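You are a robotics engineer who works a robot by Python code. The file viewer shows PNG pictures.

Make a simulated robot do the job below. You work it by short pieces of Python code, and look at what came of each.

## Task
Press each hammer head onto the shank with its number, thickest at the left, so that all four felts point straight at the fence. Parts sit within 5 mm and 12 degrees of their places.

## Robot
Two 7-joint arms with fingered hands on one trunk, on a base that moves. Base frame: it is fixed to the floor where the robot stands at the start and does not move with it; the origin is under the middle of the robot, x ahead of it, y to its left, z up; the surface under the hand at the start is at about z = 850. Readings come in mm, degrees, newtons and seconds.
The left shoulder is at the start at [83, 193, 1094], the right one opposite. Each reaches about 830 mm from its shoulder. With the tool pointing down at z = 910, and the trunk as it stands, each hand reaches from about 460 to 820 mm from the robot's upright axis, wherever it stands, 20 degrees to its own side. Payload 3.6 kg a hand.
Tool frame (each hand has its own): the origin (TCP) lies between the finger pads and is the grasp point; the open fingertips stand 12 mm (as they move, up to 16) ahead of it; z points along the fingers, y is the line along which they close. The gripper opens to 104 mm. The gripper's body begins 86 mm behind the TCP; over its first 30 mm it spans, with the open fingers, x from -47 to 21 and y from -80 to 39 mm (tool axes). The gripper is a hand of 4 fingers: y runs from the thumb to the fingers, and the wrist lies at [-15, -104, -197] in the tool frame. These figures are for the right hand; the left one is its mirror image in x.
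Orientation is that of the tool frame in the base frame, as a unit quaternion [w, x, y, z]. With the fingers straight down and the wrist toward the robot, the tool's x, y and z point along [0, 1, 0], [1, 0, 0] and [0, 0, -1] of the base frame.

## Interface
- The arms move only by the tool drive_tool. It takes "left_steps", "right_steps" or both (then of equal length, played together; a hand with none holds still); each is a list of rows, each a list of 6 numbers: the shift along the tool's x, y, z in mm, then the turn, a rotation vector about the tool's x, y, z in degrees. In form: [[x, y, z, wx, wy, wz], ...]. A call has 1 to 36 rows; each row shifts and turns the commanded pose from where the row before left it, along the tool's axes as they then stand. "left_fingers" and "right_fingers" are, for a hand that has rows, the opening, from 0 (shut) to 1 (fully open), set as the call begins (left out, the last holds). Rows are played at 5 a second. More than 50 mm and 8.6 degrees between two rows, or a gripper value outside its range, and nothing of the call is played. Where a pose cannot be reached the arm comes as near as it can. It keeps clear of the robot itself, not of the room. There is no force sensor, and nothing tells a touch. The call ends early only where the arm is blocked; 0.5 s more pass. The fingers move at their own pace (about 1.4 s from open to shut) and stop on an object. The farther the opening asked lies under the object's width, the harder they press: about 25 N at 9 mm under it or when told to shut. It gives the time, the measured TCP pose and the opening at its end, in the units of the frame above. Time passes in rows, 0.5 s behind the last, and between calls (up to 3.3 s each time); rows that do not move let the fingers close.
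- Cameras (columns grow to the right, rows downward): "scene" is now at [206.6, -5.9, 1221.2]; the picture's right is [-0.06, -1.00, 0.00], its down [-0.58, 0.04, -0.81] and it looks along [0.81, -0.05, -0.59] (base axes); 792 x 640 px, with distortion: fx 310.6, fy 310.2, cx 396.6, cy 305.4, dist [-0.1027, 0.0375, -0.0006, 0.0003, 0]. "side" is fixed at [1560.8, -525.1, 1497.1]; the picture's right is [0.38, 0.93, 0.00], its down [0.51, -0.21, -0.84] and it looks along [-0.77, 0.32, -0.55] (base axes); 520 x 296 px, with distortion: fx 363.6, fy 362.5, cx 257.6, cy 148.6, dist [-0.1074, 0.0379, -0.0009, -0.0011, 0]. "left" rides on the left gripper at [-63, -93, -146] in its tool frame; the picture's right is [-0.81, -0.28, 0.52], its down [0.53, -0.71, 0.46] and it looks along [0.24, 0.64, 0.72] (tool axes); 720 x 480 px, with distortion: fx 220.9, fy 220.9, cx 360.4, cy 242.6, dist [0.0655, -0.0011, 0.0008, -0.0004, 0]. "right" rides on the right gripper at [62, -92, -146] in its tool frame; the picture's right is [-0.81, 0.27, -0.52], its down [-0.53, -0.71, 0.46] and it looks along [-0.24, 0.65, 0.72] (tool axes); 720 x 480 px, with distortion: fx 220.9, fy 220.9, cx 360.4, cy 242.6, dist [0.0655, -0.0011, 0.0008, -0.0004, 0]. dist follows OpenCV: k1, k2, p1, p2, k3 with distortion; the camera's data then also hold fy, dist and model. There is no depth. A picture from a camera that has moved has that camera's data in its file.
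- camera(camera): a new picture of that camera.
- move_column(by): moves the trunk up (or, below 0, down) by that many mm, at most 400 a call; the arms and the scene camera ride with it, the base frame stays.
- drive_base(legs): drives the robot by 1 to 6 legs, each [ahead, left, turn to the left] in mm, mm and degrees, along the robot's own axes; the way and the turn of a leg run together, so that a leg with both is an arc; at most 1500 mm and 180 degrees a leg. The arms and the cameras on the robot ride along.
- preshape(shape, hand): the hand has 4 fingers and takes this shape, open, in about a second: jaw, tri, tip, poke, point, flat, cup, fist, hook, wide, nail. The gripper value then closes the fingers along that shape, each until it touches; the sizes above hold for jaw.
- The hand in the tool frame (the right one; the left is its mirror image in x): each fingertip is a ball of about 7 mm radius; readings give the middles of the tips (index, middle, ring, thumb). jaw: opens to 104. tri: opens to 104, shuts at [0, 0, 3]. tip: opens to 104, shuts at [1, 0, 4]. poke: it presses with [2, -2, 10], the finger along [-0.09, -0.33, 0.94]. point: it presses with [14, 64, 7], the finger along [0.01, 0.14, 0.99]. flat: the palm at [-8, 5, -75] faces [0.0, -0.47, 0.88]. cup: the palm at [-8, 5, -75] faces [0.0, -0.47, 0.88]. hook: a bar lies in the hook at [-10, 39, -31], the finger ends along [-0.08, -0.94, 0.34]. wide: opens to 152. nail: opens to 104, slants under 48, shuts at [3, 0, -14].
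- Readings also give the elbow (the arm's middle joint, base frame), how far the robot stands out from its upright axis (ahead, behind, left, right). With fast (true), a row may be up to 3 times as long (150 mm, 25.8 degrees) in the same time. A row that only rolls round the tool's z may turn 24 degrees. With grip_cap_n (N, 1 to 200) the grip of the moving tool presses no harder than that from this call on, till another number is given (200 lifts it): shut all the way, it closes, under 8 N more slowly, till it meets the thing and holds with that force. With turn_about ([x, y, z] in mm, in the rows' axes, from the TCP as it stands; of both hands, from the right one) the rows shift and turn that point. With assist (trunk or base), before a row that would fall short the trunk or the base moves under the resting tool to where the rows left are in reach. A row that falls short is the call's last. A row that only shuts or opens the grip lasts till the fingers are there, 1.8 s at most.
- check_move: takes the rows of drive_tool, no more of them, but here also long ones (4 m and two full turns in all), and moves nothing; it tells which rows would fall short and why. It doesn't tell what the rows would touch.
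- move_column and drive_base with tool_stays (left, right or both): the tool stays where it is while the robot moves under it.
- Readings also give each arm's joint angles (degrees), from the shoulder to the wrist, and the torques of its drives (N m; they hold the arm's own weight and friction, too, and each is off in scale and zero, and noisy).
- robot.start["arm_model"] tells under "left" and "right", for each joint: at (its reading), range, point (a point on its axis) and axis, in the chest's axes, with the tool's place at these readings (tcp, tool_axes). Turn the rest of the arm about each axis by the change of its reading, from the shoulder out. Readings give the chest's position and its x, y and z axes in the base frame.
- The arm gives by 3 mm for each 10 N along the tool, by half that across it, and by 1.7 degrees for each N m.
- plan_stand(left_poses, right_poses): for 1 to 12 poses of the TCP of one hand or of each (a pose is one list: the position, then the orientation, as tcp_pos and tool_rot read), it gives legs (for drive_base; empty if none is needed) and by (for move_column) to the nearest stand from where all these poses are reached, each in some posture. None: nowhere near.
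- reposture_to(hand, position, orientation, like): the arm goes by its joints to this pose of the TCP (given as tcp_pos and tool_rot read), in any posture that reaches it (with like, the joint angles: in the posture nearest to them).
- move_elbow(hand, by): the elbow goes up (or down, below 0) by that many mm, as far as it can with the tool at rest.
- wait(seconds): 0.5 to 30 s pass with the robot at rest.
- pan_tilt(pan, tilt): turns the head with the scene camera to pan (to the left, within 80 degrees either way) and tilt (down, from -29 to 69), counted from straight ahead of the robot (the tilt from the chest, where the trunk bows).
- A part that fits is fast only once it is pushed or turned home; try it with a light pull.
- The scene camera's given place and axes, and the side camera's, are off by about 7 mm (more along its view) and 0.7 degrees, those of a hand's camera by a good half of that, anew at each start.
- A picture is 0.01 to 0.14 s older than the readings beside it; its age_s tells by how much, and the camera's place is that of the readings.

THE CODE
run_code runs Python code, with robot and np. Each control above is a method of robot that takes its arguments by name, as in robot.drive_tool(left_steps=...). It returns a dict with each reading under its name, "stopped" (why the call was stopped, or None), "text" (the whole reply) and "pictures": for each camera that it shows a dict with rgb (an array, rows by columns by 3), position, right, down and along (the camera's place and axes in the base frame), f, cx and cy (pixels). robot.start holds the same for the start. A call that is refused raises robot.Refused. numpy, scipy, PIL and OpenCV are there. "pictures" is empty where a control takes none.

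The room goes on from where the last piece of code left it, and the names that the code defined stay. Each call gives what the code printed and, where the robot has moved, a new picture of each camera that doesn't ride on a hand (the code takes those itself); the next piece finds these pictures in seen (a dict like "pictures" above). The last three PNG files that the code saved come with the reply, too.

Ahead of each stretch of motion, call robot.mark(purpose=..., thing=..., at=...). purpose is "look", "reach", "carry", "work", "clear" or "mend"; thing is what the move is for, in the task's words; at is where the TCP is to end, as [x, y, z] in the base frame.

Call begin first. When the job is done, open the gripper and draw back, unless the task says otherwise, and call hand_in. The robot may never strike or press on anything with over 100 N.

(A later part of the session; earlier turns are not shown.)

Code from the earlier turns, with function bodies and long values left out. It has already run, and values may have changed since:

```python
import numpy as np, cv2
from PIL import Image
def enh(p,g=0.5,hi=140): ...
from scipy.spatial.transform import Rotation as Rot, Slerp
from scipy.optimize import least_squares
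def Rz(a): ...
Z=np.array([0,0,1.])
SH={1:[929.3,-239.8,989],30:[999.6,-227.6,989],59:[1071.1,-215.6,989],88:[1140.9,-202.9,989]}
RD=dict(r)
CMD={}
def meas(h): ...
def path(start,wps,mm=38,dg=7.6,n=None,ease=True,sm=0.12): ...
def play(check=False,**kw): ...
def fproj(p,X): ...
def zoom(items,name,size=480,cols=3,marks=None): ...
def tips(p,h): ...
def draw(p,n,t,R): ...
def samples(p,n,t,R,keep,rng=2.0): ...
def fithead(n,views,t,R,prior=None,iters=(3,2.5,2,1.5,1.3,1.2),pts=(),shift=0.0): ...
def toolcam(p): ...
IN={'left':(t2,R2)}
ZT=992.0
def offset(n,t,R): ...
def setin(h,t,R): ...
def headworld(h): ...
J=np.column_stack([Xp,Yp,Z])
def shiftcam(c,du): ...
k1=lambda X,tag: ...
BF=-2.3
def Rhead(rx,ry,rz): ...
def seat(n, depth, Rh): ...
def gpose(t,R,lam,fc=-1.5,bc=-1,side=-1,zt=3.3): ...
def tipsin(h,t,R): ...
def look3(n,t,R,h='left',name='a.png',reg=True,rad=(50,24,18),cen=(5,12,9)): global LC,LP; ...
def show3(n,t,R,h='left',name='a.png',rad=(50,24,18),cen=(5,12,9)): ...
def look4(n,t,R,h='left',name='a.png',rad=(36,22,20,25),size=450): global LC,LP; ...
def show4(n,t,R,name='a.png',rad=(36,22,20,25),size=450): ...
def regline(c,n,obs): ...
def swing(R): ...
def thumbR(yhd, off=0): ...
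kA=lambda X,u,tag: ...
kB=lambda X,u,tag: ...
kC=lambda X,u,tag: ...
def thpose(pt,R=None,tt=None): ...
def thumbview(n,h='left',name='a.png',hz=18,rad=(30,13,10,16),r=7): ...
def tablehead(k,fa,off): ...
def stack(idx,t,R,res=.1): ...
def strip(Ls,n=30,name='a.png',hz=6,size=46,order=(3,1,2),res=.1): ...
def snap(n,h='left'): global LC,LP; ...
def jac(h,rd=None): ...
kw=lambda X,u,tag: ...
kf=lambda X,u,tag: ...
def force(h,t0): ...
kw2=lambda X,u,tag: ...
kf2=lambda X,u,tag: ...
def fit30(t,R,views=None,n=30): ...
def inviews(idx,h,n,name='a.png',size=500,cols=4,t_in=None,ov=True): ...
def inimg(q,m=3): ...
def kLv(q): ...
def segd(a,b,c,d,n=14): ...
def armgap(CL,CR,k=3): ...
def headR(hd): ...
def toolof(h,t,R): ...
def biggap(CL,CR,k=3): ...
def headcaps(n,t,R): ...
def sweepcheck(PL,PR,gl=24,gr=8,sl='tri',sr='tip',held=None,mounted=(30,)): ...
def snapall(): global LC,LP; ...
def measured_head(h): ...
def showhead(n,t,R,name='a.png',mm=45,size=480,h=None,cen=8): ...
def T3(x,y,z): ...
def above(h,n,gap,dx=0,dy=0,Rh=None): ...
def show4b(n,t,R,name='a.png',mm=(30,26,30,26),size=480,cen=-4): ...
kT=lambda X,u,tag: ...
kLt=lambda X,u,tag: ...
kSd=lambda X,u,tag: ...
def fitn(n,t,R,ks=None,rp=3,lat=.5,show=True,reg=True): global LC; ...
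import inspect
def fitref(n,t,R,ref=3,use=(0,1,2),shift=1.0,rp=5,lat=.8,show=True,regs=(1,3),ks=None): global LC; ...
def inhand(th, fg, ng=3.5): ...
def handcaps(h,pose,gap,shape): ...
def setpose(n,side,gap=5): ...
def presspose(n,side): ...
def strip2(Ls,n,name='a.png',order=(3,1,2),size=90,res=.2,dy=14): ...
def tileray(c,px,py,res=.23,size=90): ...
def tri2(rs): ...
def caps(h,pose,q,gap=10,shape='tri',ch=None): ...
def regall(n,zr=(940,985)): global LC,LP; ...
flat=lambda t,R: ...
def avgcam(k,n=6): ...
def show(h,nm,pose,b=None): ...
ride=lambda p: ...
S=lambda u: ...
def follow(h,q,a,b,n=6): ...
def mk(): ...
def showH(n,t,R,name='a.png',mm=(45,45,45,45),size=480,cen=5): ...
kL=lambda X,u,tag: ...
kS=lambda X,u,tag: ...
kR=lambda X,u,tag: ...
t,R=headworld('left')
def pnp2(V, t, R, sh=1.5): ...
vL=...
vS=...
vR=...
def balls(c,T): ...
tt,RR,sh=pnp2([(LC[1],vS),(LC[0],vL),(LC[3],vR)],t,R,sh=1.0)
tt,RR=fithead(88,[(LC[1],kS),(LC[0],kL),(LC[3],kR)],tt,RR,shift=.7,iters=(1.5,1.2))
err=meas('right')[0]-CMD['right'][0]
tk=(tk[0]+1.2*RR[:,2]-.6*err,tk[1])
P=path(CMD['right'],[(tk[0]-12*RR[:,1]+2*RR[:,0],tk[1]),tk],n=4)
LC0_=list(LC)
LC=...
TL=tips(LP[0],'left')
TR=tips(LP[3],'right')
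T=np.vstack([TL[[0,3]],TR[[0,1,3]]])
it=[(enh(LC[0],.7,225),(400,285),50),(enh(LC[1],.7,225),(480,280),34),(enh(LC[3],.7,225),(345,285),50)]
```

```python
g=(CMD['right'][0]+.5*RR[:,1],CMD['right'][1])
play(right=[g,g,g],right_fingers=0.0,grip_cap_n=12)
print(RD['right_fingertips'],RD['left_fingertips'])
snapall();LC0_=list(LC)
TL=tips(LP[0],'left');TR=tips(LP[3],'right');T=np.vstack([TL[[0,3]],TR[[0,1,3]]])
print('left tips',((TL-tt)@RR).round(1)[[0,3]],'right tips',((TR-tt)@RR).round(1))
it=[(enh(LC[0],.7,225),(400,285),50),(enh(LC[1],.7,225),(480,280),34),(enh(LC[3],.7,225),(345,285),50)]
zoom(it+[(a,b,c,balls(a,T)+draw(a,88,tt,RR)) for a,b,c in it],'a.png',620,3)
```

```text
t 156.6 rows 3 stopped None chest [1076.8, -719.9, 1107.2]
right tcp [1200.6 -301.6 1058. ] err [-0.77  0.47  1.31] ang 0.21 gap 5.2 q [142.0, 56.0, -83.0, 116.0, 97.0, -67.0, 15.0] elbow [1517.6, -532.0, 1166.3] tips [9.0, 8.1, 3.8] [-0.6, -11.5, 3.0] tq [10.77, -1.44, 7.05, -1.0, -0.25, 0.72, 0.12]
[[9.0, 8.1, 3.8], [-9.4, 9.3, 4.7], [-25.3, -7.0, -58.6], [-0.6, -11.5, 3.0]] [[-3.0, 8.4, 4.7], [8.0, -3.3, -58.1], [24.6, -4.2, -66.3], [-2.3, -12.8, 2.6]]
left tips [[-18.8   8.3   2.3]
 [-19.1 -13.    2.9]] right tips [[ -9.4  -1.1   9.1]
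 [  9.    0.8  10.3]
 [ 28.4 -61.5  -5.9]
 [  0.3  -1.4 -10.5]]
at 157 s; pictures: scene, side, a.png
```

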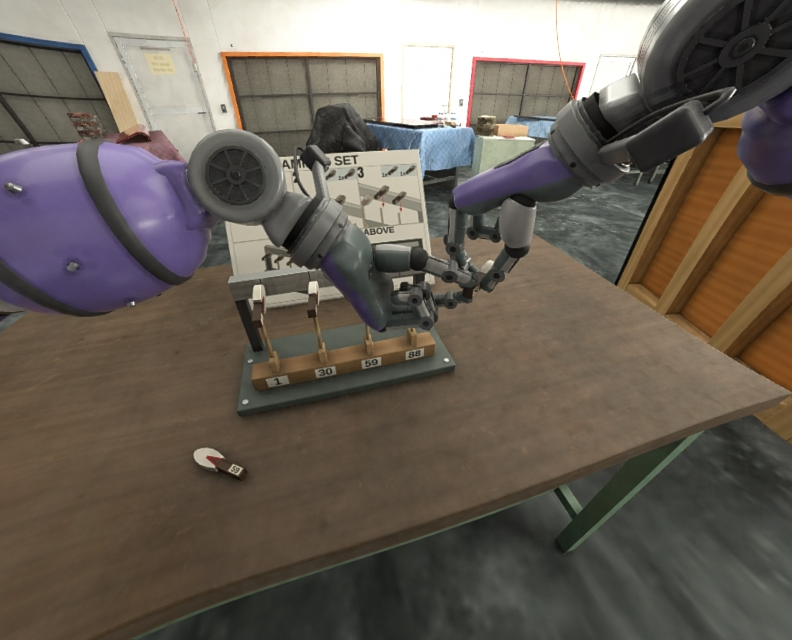

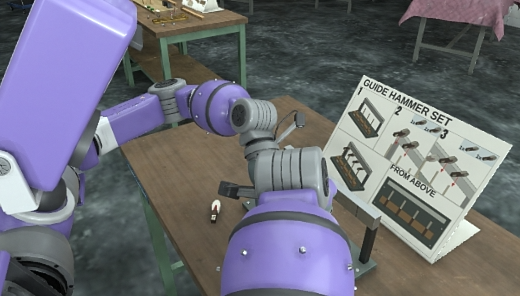

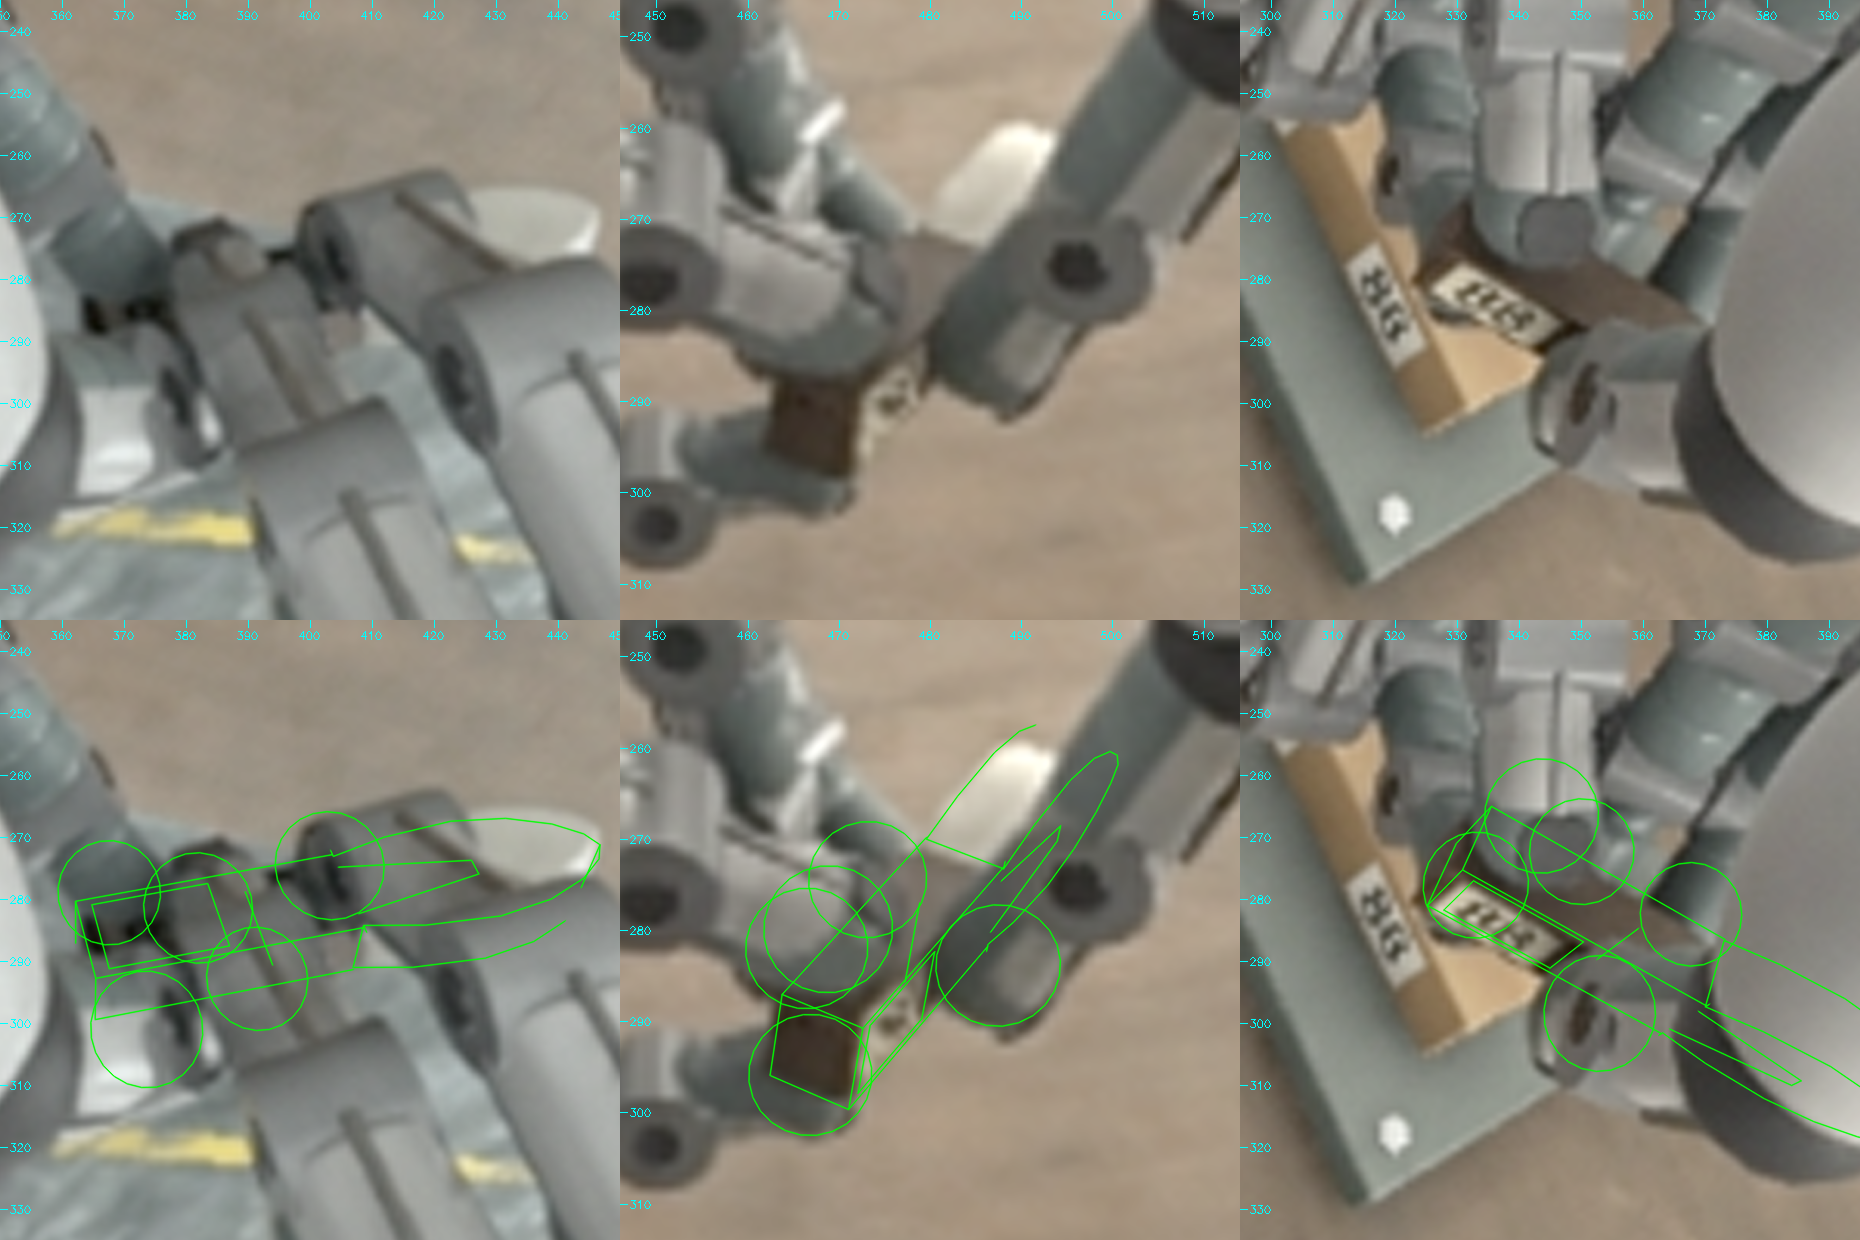

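```python
p,Rt=meas('right');IN['right']=(Rt.T@(tt-1.0*RR[:,1]*0-p)+np.array([0,-1.,0]),Rt.T@RR);print(IN['right'])
cl,cr=CMD['left'],CMD['right']
vw=(T3(632,105,1058),Rz(8)@cl[1])
w1=(cl[0]-26*cl[1][:,2],cl[1])
PL=[cl,cl,(cl[0]-9*cl[1][:,2],cl[1]),w1]+path(w1,[vw],n=6,ease=False)[:-1]
PL+=[((PL[-1][0]*.35+vw[0]*.65),vw[1]),vw];
hv=above('right',88,13)
sr=Slerp([0,1],Rot.from_matrix([cr[1],hv[1]]))
PR=[cr]*4+path(cr,[(hv[0]*.8+cr[0]*.2+12*Z,sr(.85).as_matrix()),hv],n=9)
PL+=[vw]*(len(PR)-len(PL))
sweepcheck(PL[1:],PR[1:],gl=19,gr=6,sl='tip',sr='tri',held=('right',88),mounted=(1,30))
play(left=PL,right=PR,check=True)
c=toolcam('left',*vw) if len(inspect.signature(toolcam).parameters)>=3 else None
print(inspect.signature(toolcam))
```

```text
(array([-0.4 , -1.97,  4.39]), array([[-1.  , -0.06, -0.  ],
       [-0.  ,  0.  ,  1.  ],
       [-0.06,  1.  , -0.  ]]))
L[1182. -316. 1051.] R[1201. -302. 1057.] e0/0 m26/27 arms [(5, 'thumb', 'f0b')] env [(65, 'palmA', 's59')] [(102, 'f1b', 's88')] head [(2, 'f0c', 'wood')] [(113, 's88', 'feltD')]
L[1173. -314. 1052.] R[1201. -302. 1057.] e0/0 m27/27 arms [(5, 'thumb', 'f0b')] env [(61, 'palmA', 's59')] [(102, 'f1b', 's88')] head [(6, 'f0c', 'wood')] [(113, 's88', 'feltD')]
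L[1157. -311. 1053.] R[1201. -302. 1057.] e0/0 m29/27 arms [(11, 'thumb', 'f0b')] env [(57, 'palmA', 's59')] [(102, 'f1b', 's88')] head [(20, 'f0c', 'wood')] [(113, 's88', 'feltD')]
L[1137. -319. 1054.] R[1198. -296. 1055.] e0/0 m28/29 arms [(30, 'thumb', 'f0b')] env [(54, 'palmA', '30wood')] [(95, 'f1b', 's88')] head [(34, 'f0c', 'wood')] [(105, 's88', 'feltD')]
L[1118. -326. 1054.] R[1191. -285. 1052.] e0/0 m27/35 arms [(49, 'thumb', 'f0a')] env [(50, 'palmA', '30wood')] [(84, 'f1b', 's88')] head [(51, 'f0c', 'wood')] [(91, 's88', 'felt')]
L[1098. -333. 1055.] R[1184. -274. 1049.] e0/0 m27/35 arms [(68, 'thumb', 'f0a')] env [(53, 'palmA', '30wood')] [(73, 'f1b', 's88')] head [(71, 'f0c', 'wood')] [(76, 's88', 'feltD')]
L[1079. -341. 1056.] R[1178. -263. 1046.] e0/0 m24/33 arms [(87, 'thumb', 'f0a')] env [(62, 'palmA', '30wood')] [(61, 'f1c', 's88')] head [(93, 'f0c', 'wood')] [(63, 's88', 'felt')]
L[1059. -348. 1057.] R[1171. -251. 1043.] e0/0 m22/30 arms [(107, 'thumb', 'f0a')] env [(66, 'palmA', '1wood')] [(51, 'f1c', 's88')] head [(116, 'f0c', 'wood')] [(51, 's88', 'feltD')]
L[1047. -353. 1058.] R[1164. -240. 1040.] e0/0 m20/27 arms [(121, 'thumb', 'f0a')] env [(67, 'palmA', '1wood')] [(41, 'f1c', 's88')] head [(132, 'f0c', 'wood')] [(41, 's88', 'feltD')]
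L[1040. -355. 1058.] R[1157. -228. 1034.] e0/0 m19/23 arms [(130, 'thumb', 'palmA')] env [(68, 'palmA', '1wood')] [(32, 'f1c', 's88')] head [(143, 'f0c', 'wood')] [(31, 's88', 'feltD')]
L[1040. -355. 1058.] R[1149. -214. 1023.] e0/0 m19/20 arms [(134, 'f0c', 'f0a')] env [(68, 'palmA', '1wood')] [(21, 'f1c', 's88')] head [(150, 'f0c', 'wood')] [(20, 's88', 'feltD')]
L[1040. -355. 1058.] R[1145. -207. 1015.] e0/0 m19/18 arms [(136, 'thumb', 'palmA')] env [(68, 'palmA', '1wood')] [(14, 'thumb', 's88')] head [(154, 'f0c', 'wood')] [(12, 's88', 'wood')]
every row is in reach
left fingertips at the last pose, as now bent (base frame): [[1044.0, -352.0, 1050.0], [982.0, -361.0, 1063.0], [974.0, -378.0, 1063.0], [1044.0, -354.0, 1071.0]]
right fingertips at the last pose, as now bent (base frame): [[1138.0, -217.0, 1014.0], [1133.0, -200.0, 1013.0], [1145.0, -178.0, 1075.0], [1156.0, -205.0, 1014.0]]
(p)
at 157 s; pictures: scene, side
```

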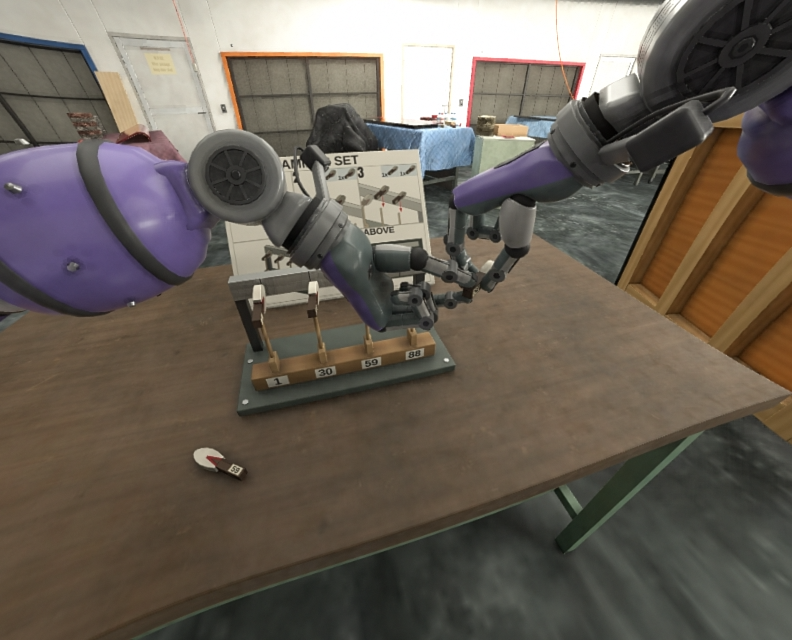

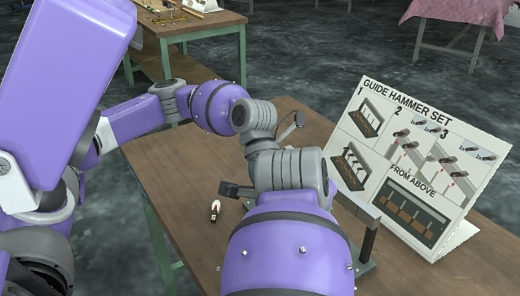

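```python
cpos=vw[0]+vw[1]@[-63,-93,-146];d=vw[1].T@(np.r_[SH[88][:2],ZT]-cpos)
al=d@[.24,.64,.72];print('px',360+221*(d@[-.81,-.28,.52])/al,242+221*(d@[.53,-.71,.46])/al,np.linalg.norm(d))
robot.mark(purpose='carry',thing='hammer head 88',at=[float(x) for x in hv[0]])
play(left=PL,right=PR,left_fingers=0.18)
t0R=np.array(RD['right_joint torques']);print(RD['right_fingertips'])
snapall();LC=regall(88)
t8,R8=headworld('right');show4b(88,t8,R8,mm=(45,40,40,40),cen=5)
Image.fromarray(np.hstack([LP[0]['rgb'],LP[3]['rgb']])).save('b.png')
```

```text
px 481.93841459068904 203.74699130771108 312.38198812017623
t 160.4 rows 13 stopped None chest [1076.7, -719.8, 1107.0]
left tcp [1040.7 -354.9 1058.2] err [0.72 0.39 0.2 ] ang 0.04 gap 19.1 q [121.0, 66.0, -73.0, 124.0, 122.0, -59.0, 142.0] elbow [615.7, -535.6, 1100.3] tips [0.0, 16.9, 3.4] [-0.3, -18.7, 3.9] tq [8.37, -0.64, 4.24, -1.15, 0.59, 0.91, -0.22]
right tcp [1144.1 -206.  1017.9] err [-0.41  1.38  2.5 ] ang 0.54 gap 7.2 q [130.0, 21.0, -78.0, 54.0, 122.0, -92.0, -62.0] elbow [1362.7, -414.7, 1137.5] tips [8.4, 8.0, 3.8] [1.1, -13.4, 2.9] tq [17.52, 0.61, 5.41, 1.4, 0.46, 0.21, 0.19]
[[8.4, 8.0, 3.8], [-7.2, 7.0, 3.2], [-25.3, -4.0, -65.5], [1.1, -13.4, 2.9]]
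left 19 [-0.01  0.01  4.95] [0.11 0.16 0.15]
scene 18 [0.7  0.03 5.23] [0.71 0.03 0.42]
side 9 [0.73 0.12 4.9 ] [0.24 0.04 0.2 ]
right 20 [0.01 0.01 5.01] [0.16 0.2  0.19]
at 160 s; pictures: scene, side, a.png, b.png
```

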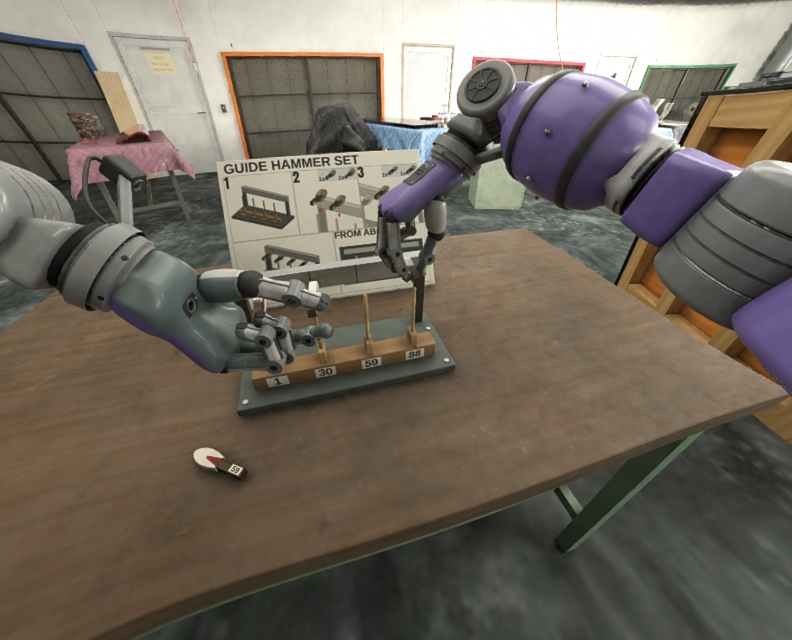

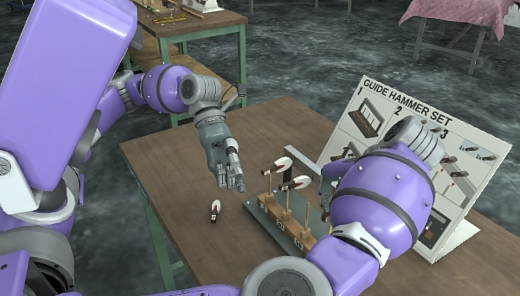

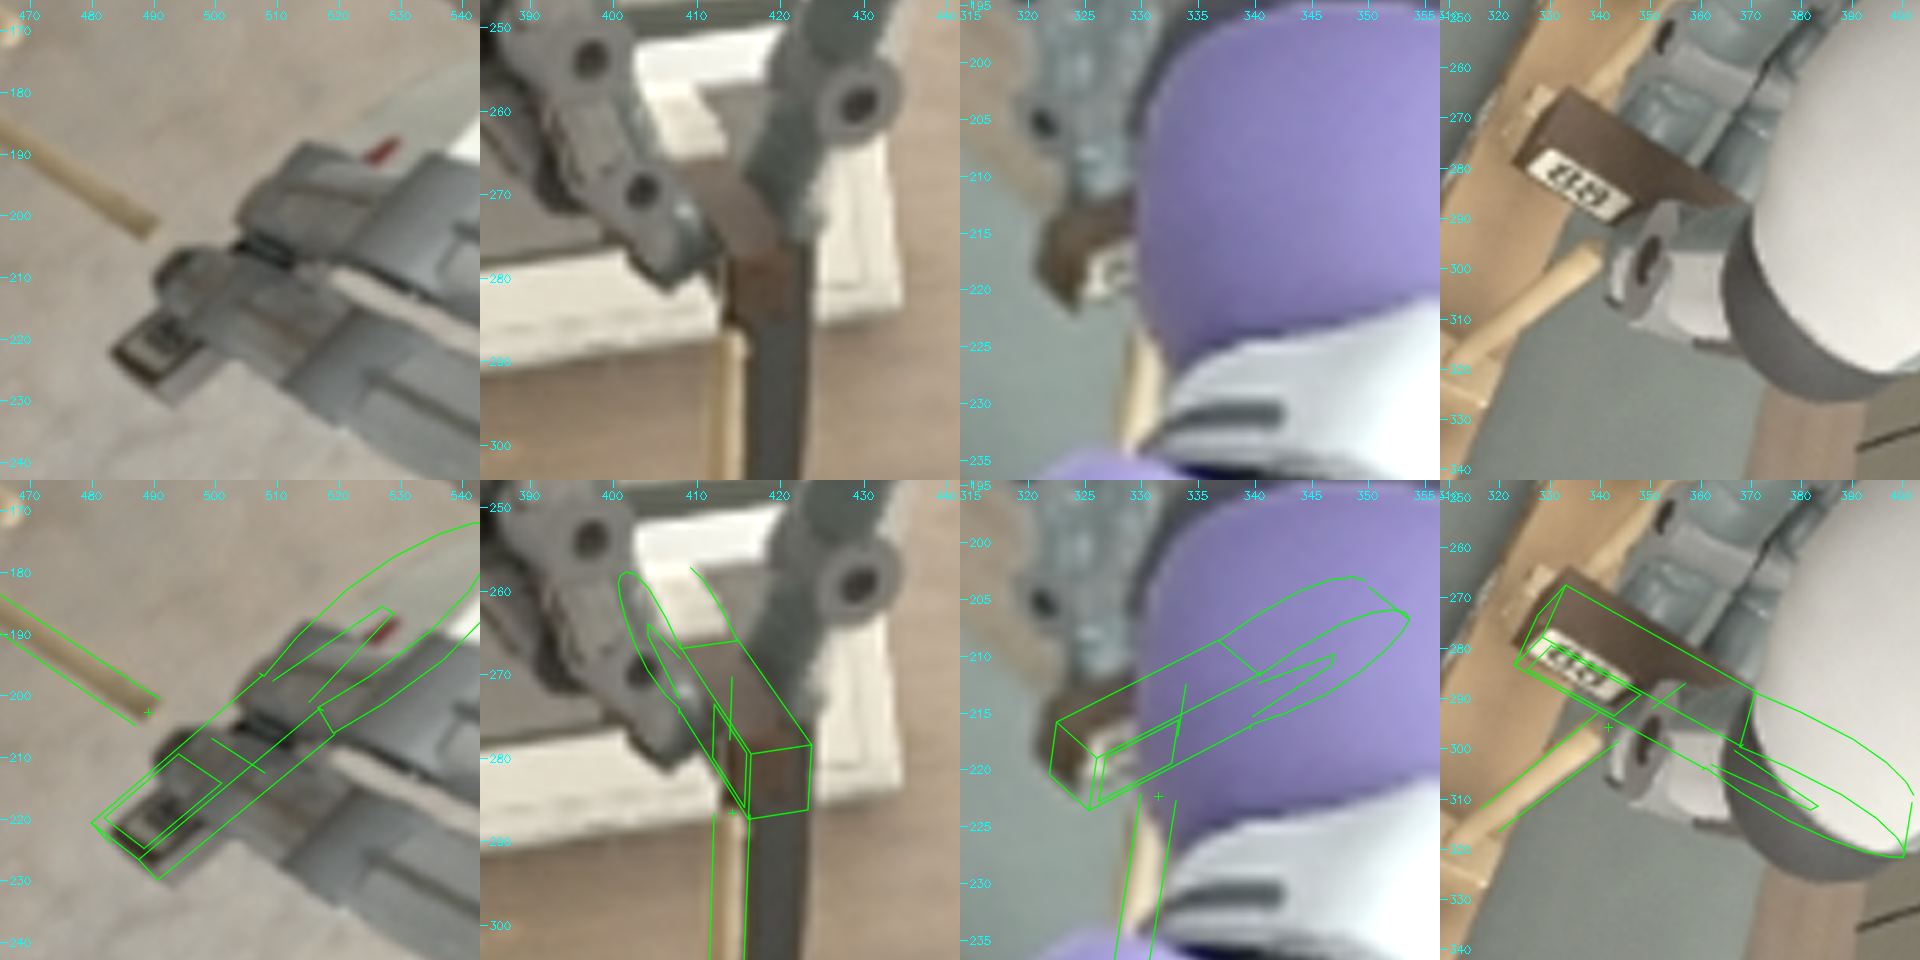

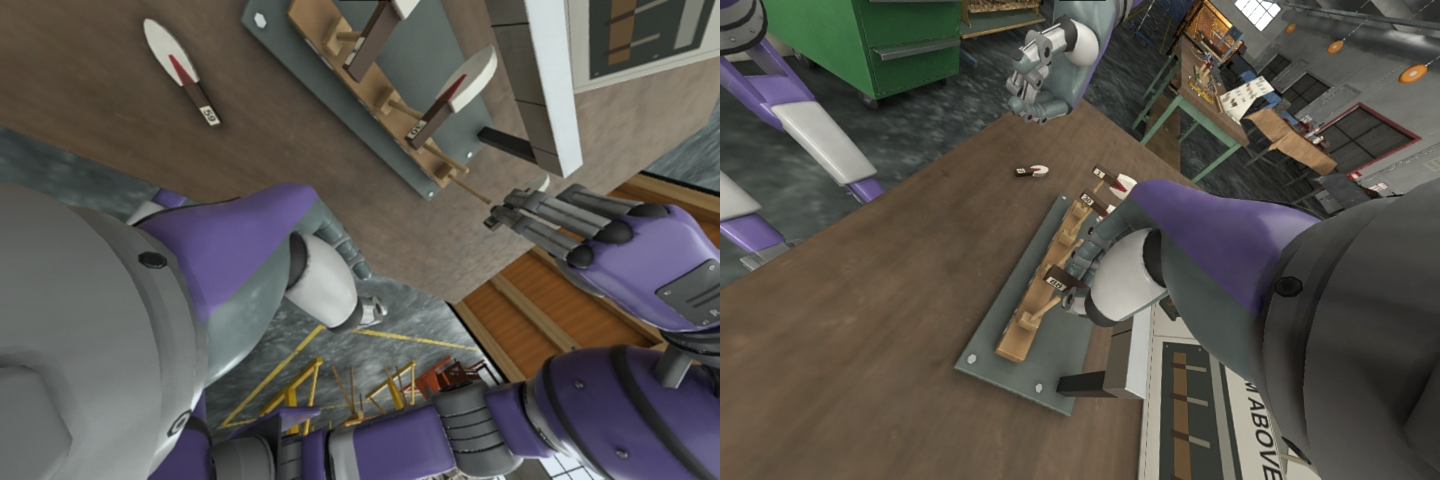

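```python
S88=np.r_[SH[88][:2],ZT]
def ring(c,n,r=2.3):
    a=np.linspace(0,2*np.pi,25);return [fproj(c,np.r_[SH[n][:2],ZT]+r*np.column_stack([np.cos(a),np.sin(a),0*a]))]
it=[(enh(LC[0],.7,200),(505,208),30),(enh(LC[1],.7,225),(413,275),20),(enh(LC[3],.7,225),(345,283),28)]
zoom(it+[(a,b,c,ring(a,88)) for a,b,c in it],'a.png',660,3)
```

```text
at 160 s; pictures: a.png
```

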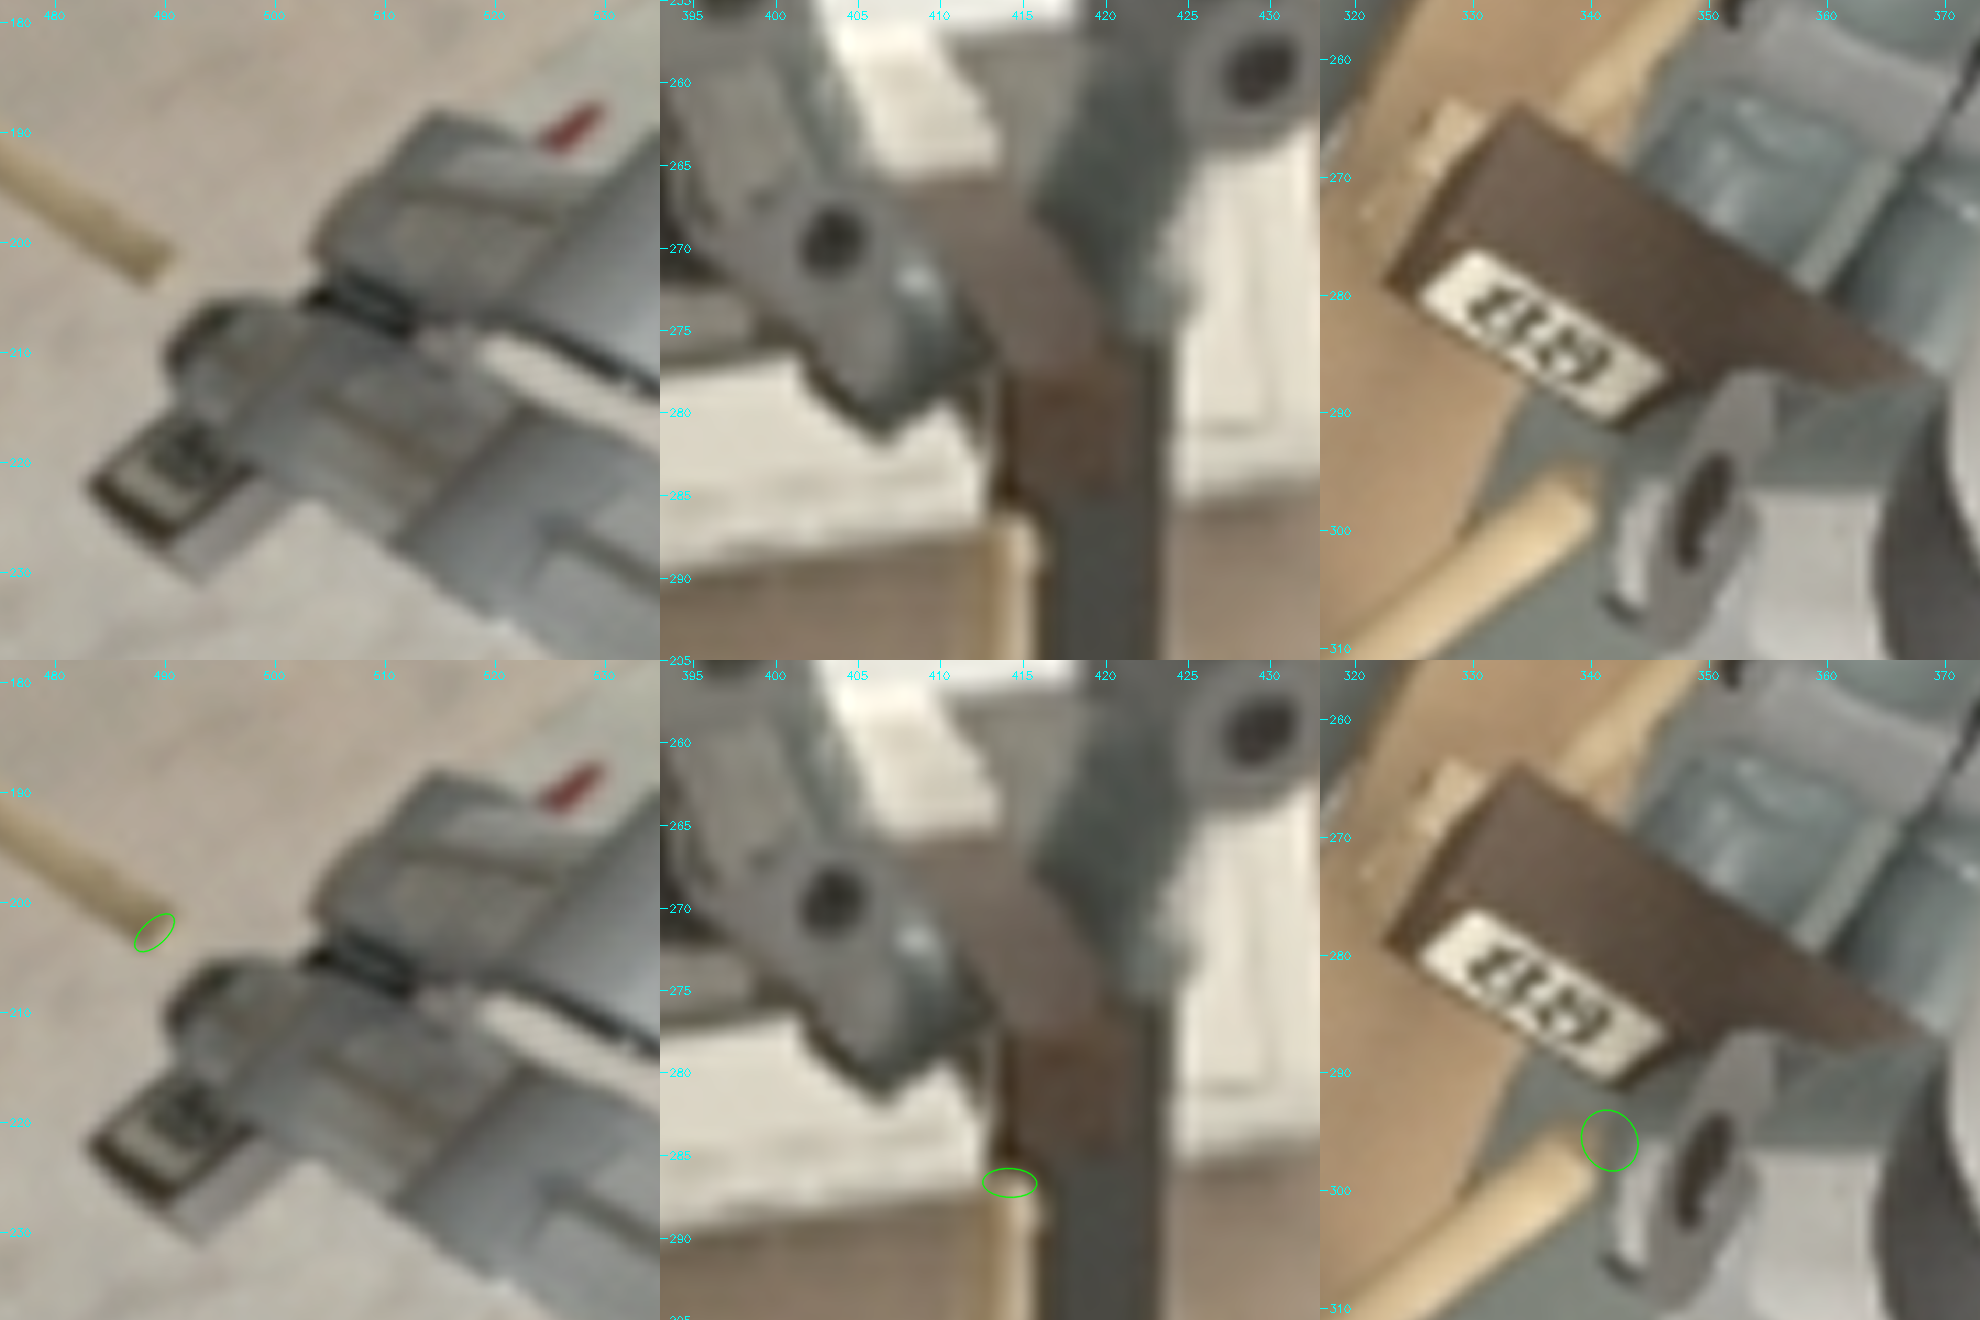

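```python
def shdir(c,n):
    a,b=fproj(c,np.array([[*SH[n][:2],ZT],[*SH[n][:2],ZT+1]]));return (b-a)
def pnp3(n,V,t,R,sa=(0.7,0.7,2.5)):
    # each camera may slide along the shank's image (mm of height)
    D=[shdir(c,n) for c,_ in V]
    def res(x):
        R2=Rot.from_rotvec(np.radians(x[3:6])).as_matrix()@R;t2=t+x[:3];r=[x[6:]/np.array(sa)]
        for i,(c,pts) in enumerate(V):
            X=np.array([p[0] for p in pts],float);U=np.array([p[1] for p in pts]);r.append(((fproj(c,X@R2.T+t2)+x[6+i]*D[i]-U)/.5).ravel())
        return np.concatenate(r)
    s=least_squares(res,np.zeros(6+len(V)),loss='soft_l1');sd=np.sqrt(np.diag(np.linalg.inv(s.jac.T@s.jac)))[:6]
    print('rms %.2f'%np.sqrt(np.mean(s.fun**2)),'sd',sd.round(2),'slide',s.x[6:].round(1))
    return t+s.x[:3],Rot.from_rotvec(np.radians(s.x[3:6])).as_matrix()@R,[shiftcam(c,s.x[6+i]*D[i]) for i,(c,_) in enumerate(V)]
vL=[((-24,6,5),(482.6,222.3)),((-24,-6,5),(490.1,227.8)),((-24,-6,-5),(493.2,231.3)),((30,0,5),(529.5,187.7)),((12,-6,5),(518.5,208.7))]
vS=[((12,-6,5),(406.3,266)),((12,-6,-5),(413.6,265.3)),((-24,-6,5),(414.1,277.5)),((-24,-6,-5),(421.5,276.9)),((-24,6,-5),(421,284.6))]
vR=[((-24,-6,5),(334,263.7)),((-24,6,-5),(322.3,278.9)),((-22,-5,-5),(329.7,276)),((-22,5,-5),(325.5,280.3)),((-6,-5,-5),(346.5,286.6)),((-6,5,-5),(342.2,290.8))]
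t8,R8,C3=pnp3(88,[(LC[0],vL),(LC[1],vS),(LC[3],vR)],t8,R8);offset(88,t8,R8)
LC=[C3[0],C3[1],LC[2],C3[2]]
kL8=lambda X,u,tag:(tag in('wood','woodfar') and X[0]<-16) or (tag in('felt','feltfar') and X[0]>30)
kS8=lambda X,u,tag:(tag in('wood','woodfar') and X[0]<-23) or (tag in('felt','feltfar') and X[2]<0 and 12<=X[0]<30)
kR8=lambda X,u,tag:(tag in('wood','woodfar') and (X[0]<-6 or X[2]>0 and X[0]<8)) or tag=='label'
kD8=lambda X,u,tag:(tag in('wood','woodfar') and X[0]<-19)
t8,R8=fithead(88,[(LC[0],kL8),(LC[1],kS8),(LC[2],kD8),(LC[3],kR8)],t8,R8,iters=(1.5,1.2),shift=.25);offset(88,t8,R8)
show4b(88,t8,R8,mm=(40,34,34,34),cen=3)
```

```text
rms 2.05 sd [0.39 0.18 0.75 0.65 1.86 0.84] slide [ 1.8 -0.3 -5.2]
mouth dX -2.68 dY 1.35 gap 15.62 | rot about X -2.5 Y 1.7 Z -2.6
 fit n [48, 11, 13, 104] rms 0.56 sd [0.22 0.16 0.15 0.29 0.75 0.45] shift [-0.   -0.    0.04 -0.05  0.01  0.05  0.15 -0.15]
mouth dX -2.70 dY 1.08 gap 15.73 | rot about X -2.0 Y 1.9 Z -1.9
at 160 s; pictures: a.png
```

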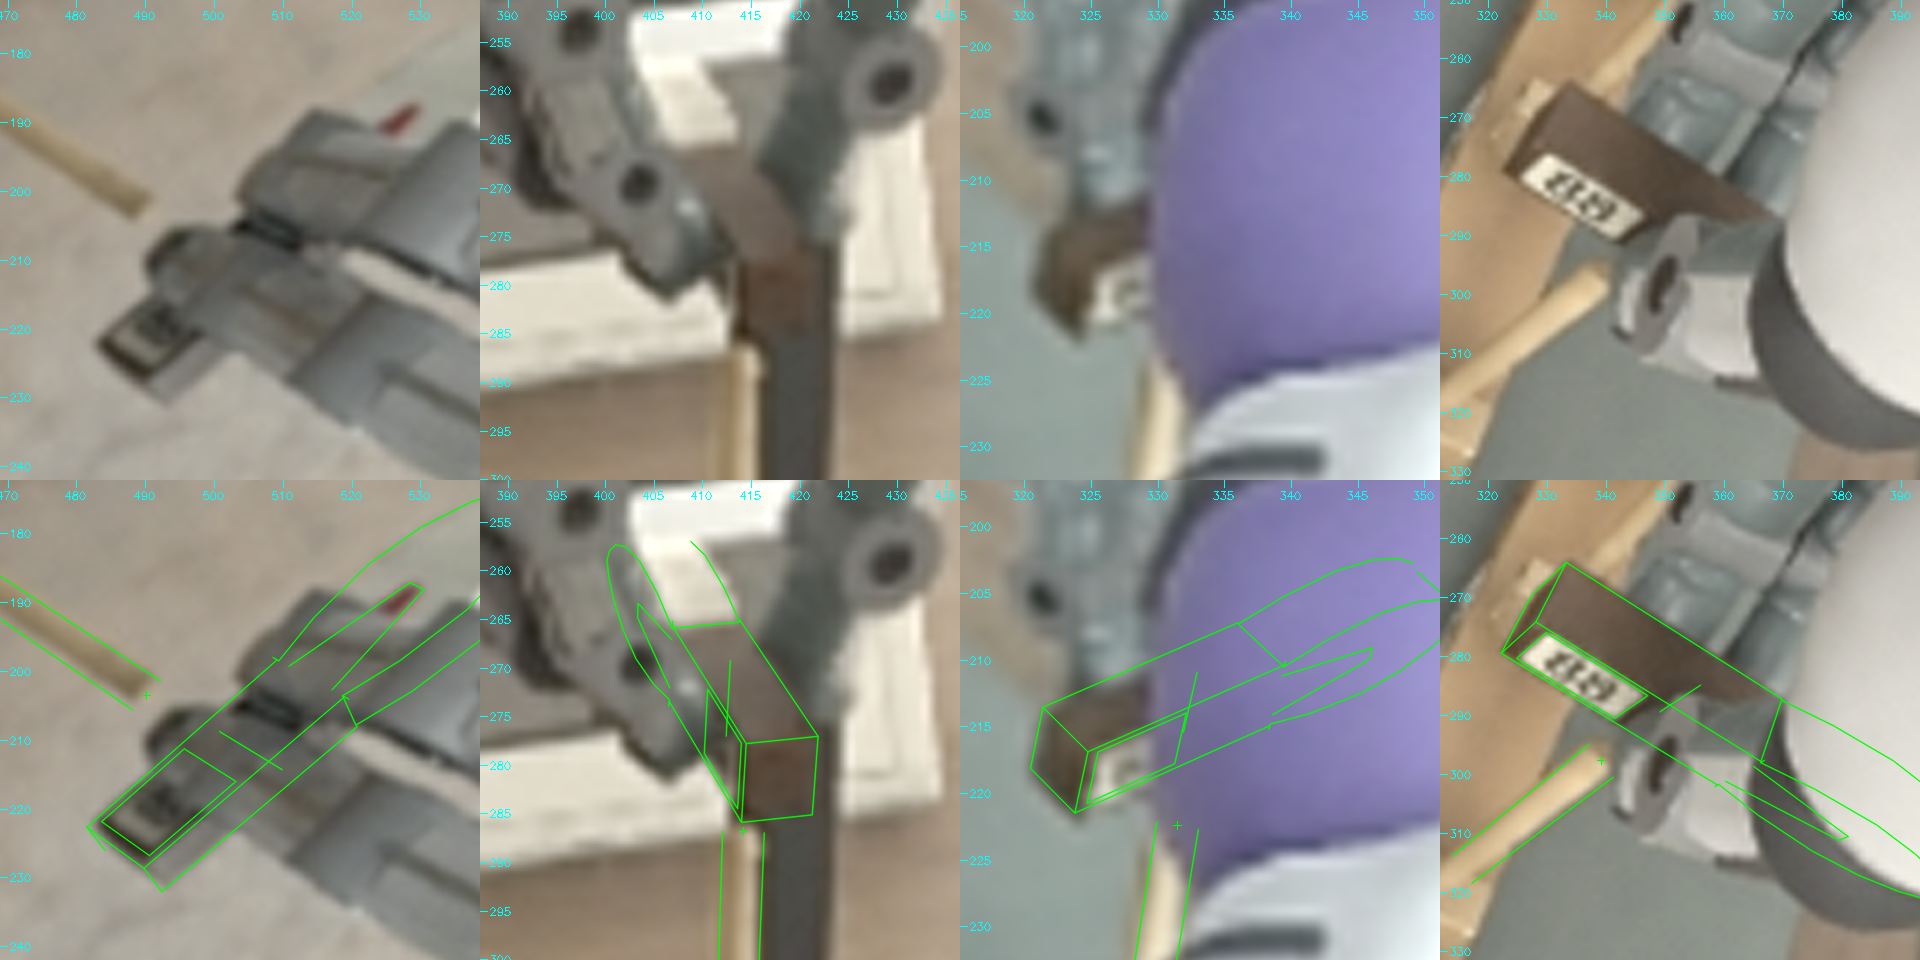

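```python
setin('right',t8,R8)
g=above('right',88,3.0)
robot.mark(purpose='carry',thing='hammer head 88',at=[float(x) for x in g[0]])
P=path(CMD['right'],[(g[0]+5*Z,g[1]),g],n=3)
play(right=P)
t0R=np.array(RD['right_joint torques'])
snapall();LC=regall(88,(935,975))
t8,R8=headworld('right')
def fit8(t,R,n=88,ks=None,sa=(0.7,0.7,0.5,2.5),show=True,lat=None):
    global LC
    ks=ks or (kL8,kS8,kD8,kR8);S_=np.r_[SH[n][:2],ZT];R0=R
    D=[shdir(c,n) for c in LC];sl_=np.zeros(4);use=[i for i in range(4) if ks[i]]
    for rng in (3,2.5,2,1.5,1.2,1.2):
        Ss=[[np.array(c) for c in zip(*samples(shiftcam(LC[i],sl_[i]*D[i]),n,t,R,ks[i],rng))] for i in use]
        def res(x):
            t2=t+x[:3];R2=Rot.from_rotvec(np.radians(x[3:6])).as_matrix()@R;r=[x[6:10]/np.array(sa),np.degrees(Rot.from_matrix(R2@R0.T).as_rotvec())/4]
            for i,S4 in zip(use,Ss):
                if not S4: continue
                X,u,nr,w=S4
                e=((fproj(LC[i],X@R2.T+t2)+x[6+i]*D[i]-u)*nr).sum(1)*w/.3;r.append(np.sign(e)*np.sqrt(2*np.log1p(e*e/2))*.6)
            if lat: r.append(((t2+R2@[BF,6,0]-S_)@J)[:2]/lat)
            return np.concatenate(r)
        s=least_squares(res,np.r_[np.zeros(6),sl_]);t=t+s.x[:3];R=Rot.from_rotvec(np.radians(s.x[3:6])).as_matrix()@R;sl_=s.x[6:]
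    print('n',[len(x[0]) if x else 0 for x in Ss],'rms %.2f'%np.sqrt(np.mean(s.fun**2)),'slide',sl_.round(1));offset(n,t,R)
    if show:
        L0=LC;LC=[shiftcam(c,sl_[i]*D[i]) for i,c in enumerate(L0)];show4b(n,t,R,mm=(40,34,34,34),cen=3);LC=L0
    return t,R
t8,R8=fit8(t8,R8)
```

```text
t 161.3 rows 3 stopped None chest [1076.9, -719.9, 1107.0]
right tcp [1146.1 -205.  1005.6] err [-0.59  0.98  2.88] ang 0.28 gap 6.6 q [129.0, 21.0, -78.0, 56.0, 120.0, -92.0, -64.0] elbow [1364.6, -412.6, 1132.3] tips [8.1, 8.1, 4.0] [1.1, -13.4, 2.9] tq [17.53, -0.28, 6.07, 0.99, 0.47, 0.2, 0.11]
left 11 [ 0.08 -0.11  5.09] [0.13 0.19 0.15]
scene 20 [0.09 0.   5.77] [0.29 0.01 0.11]
side 5 [1.31 0.21 5.01] [0.43 0.07 0.24]
right 20 [0.32 0.47 4.97] [0.22 0.32 0.35]
n [52, 18, 11, 102] rms 0.62 slide [ 0.8 -0.3 -0.1 -4.3]
mouth dX 0.93 dY 2.24 gap 3.75 | rot about X -0.3 Y 0.3 Z 1.0
at 161 s; pictures: scene, side, a.png
```

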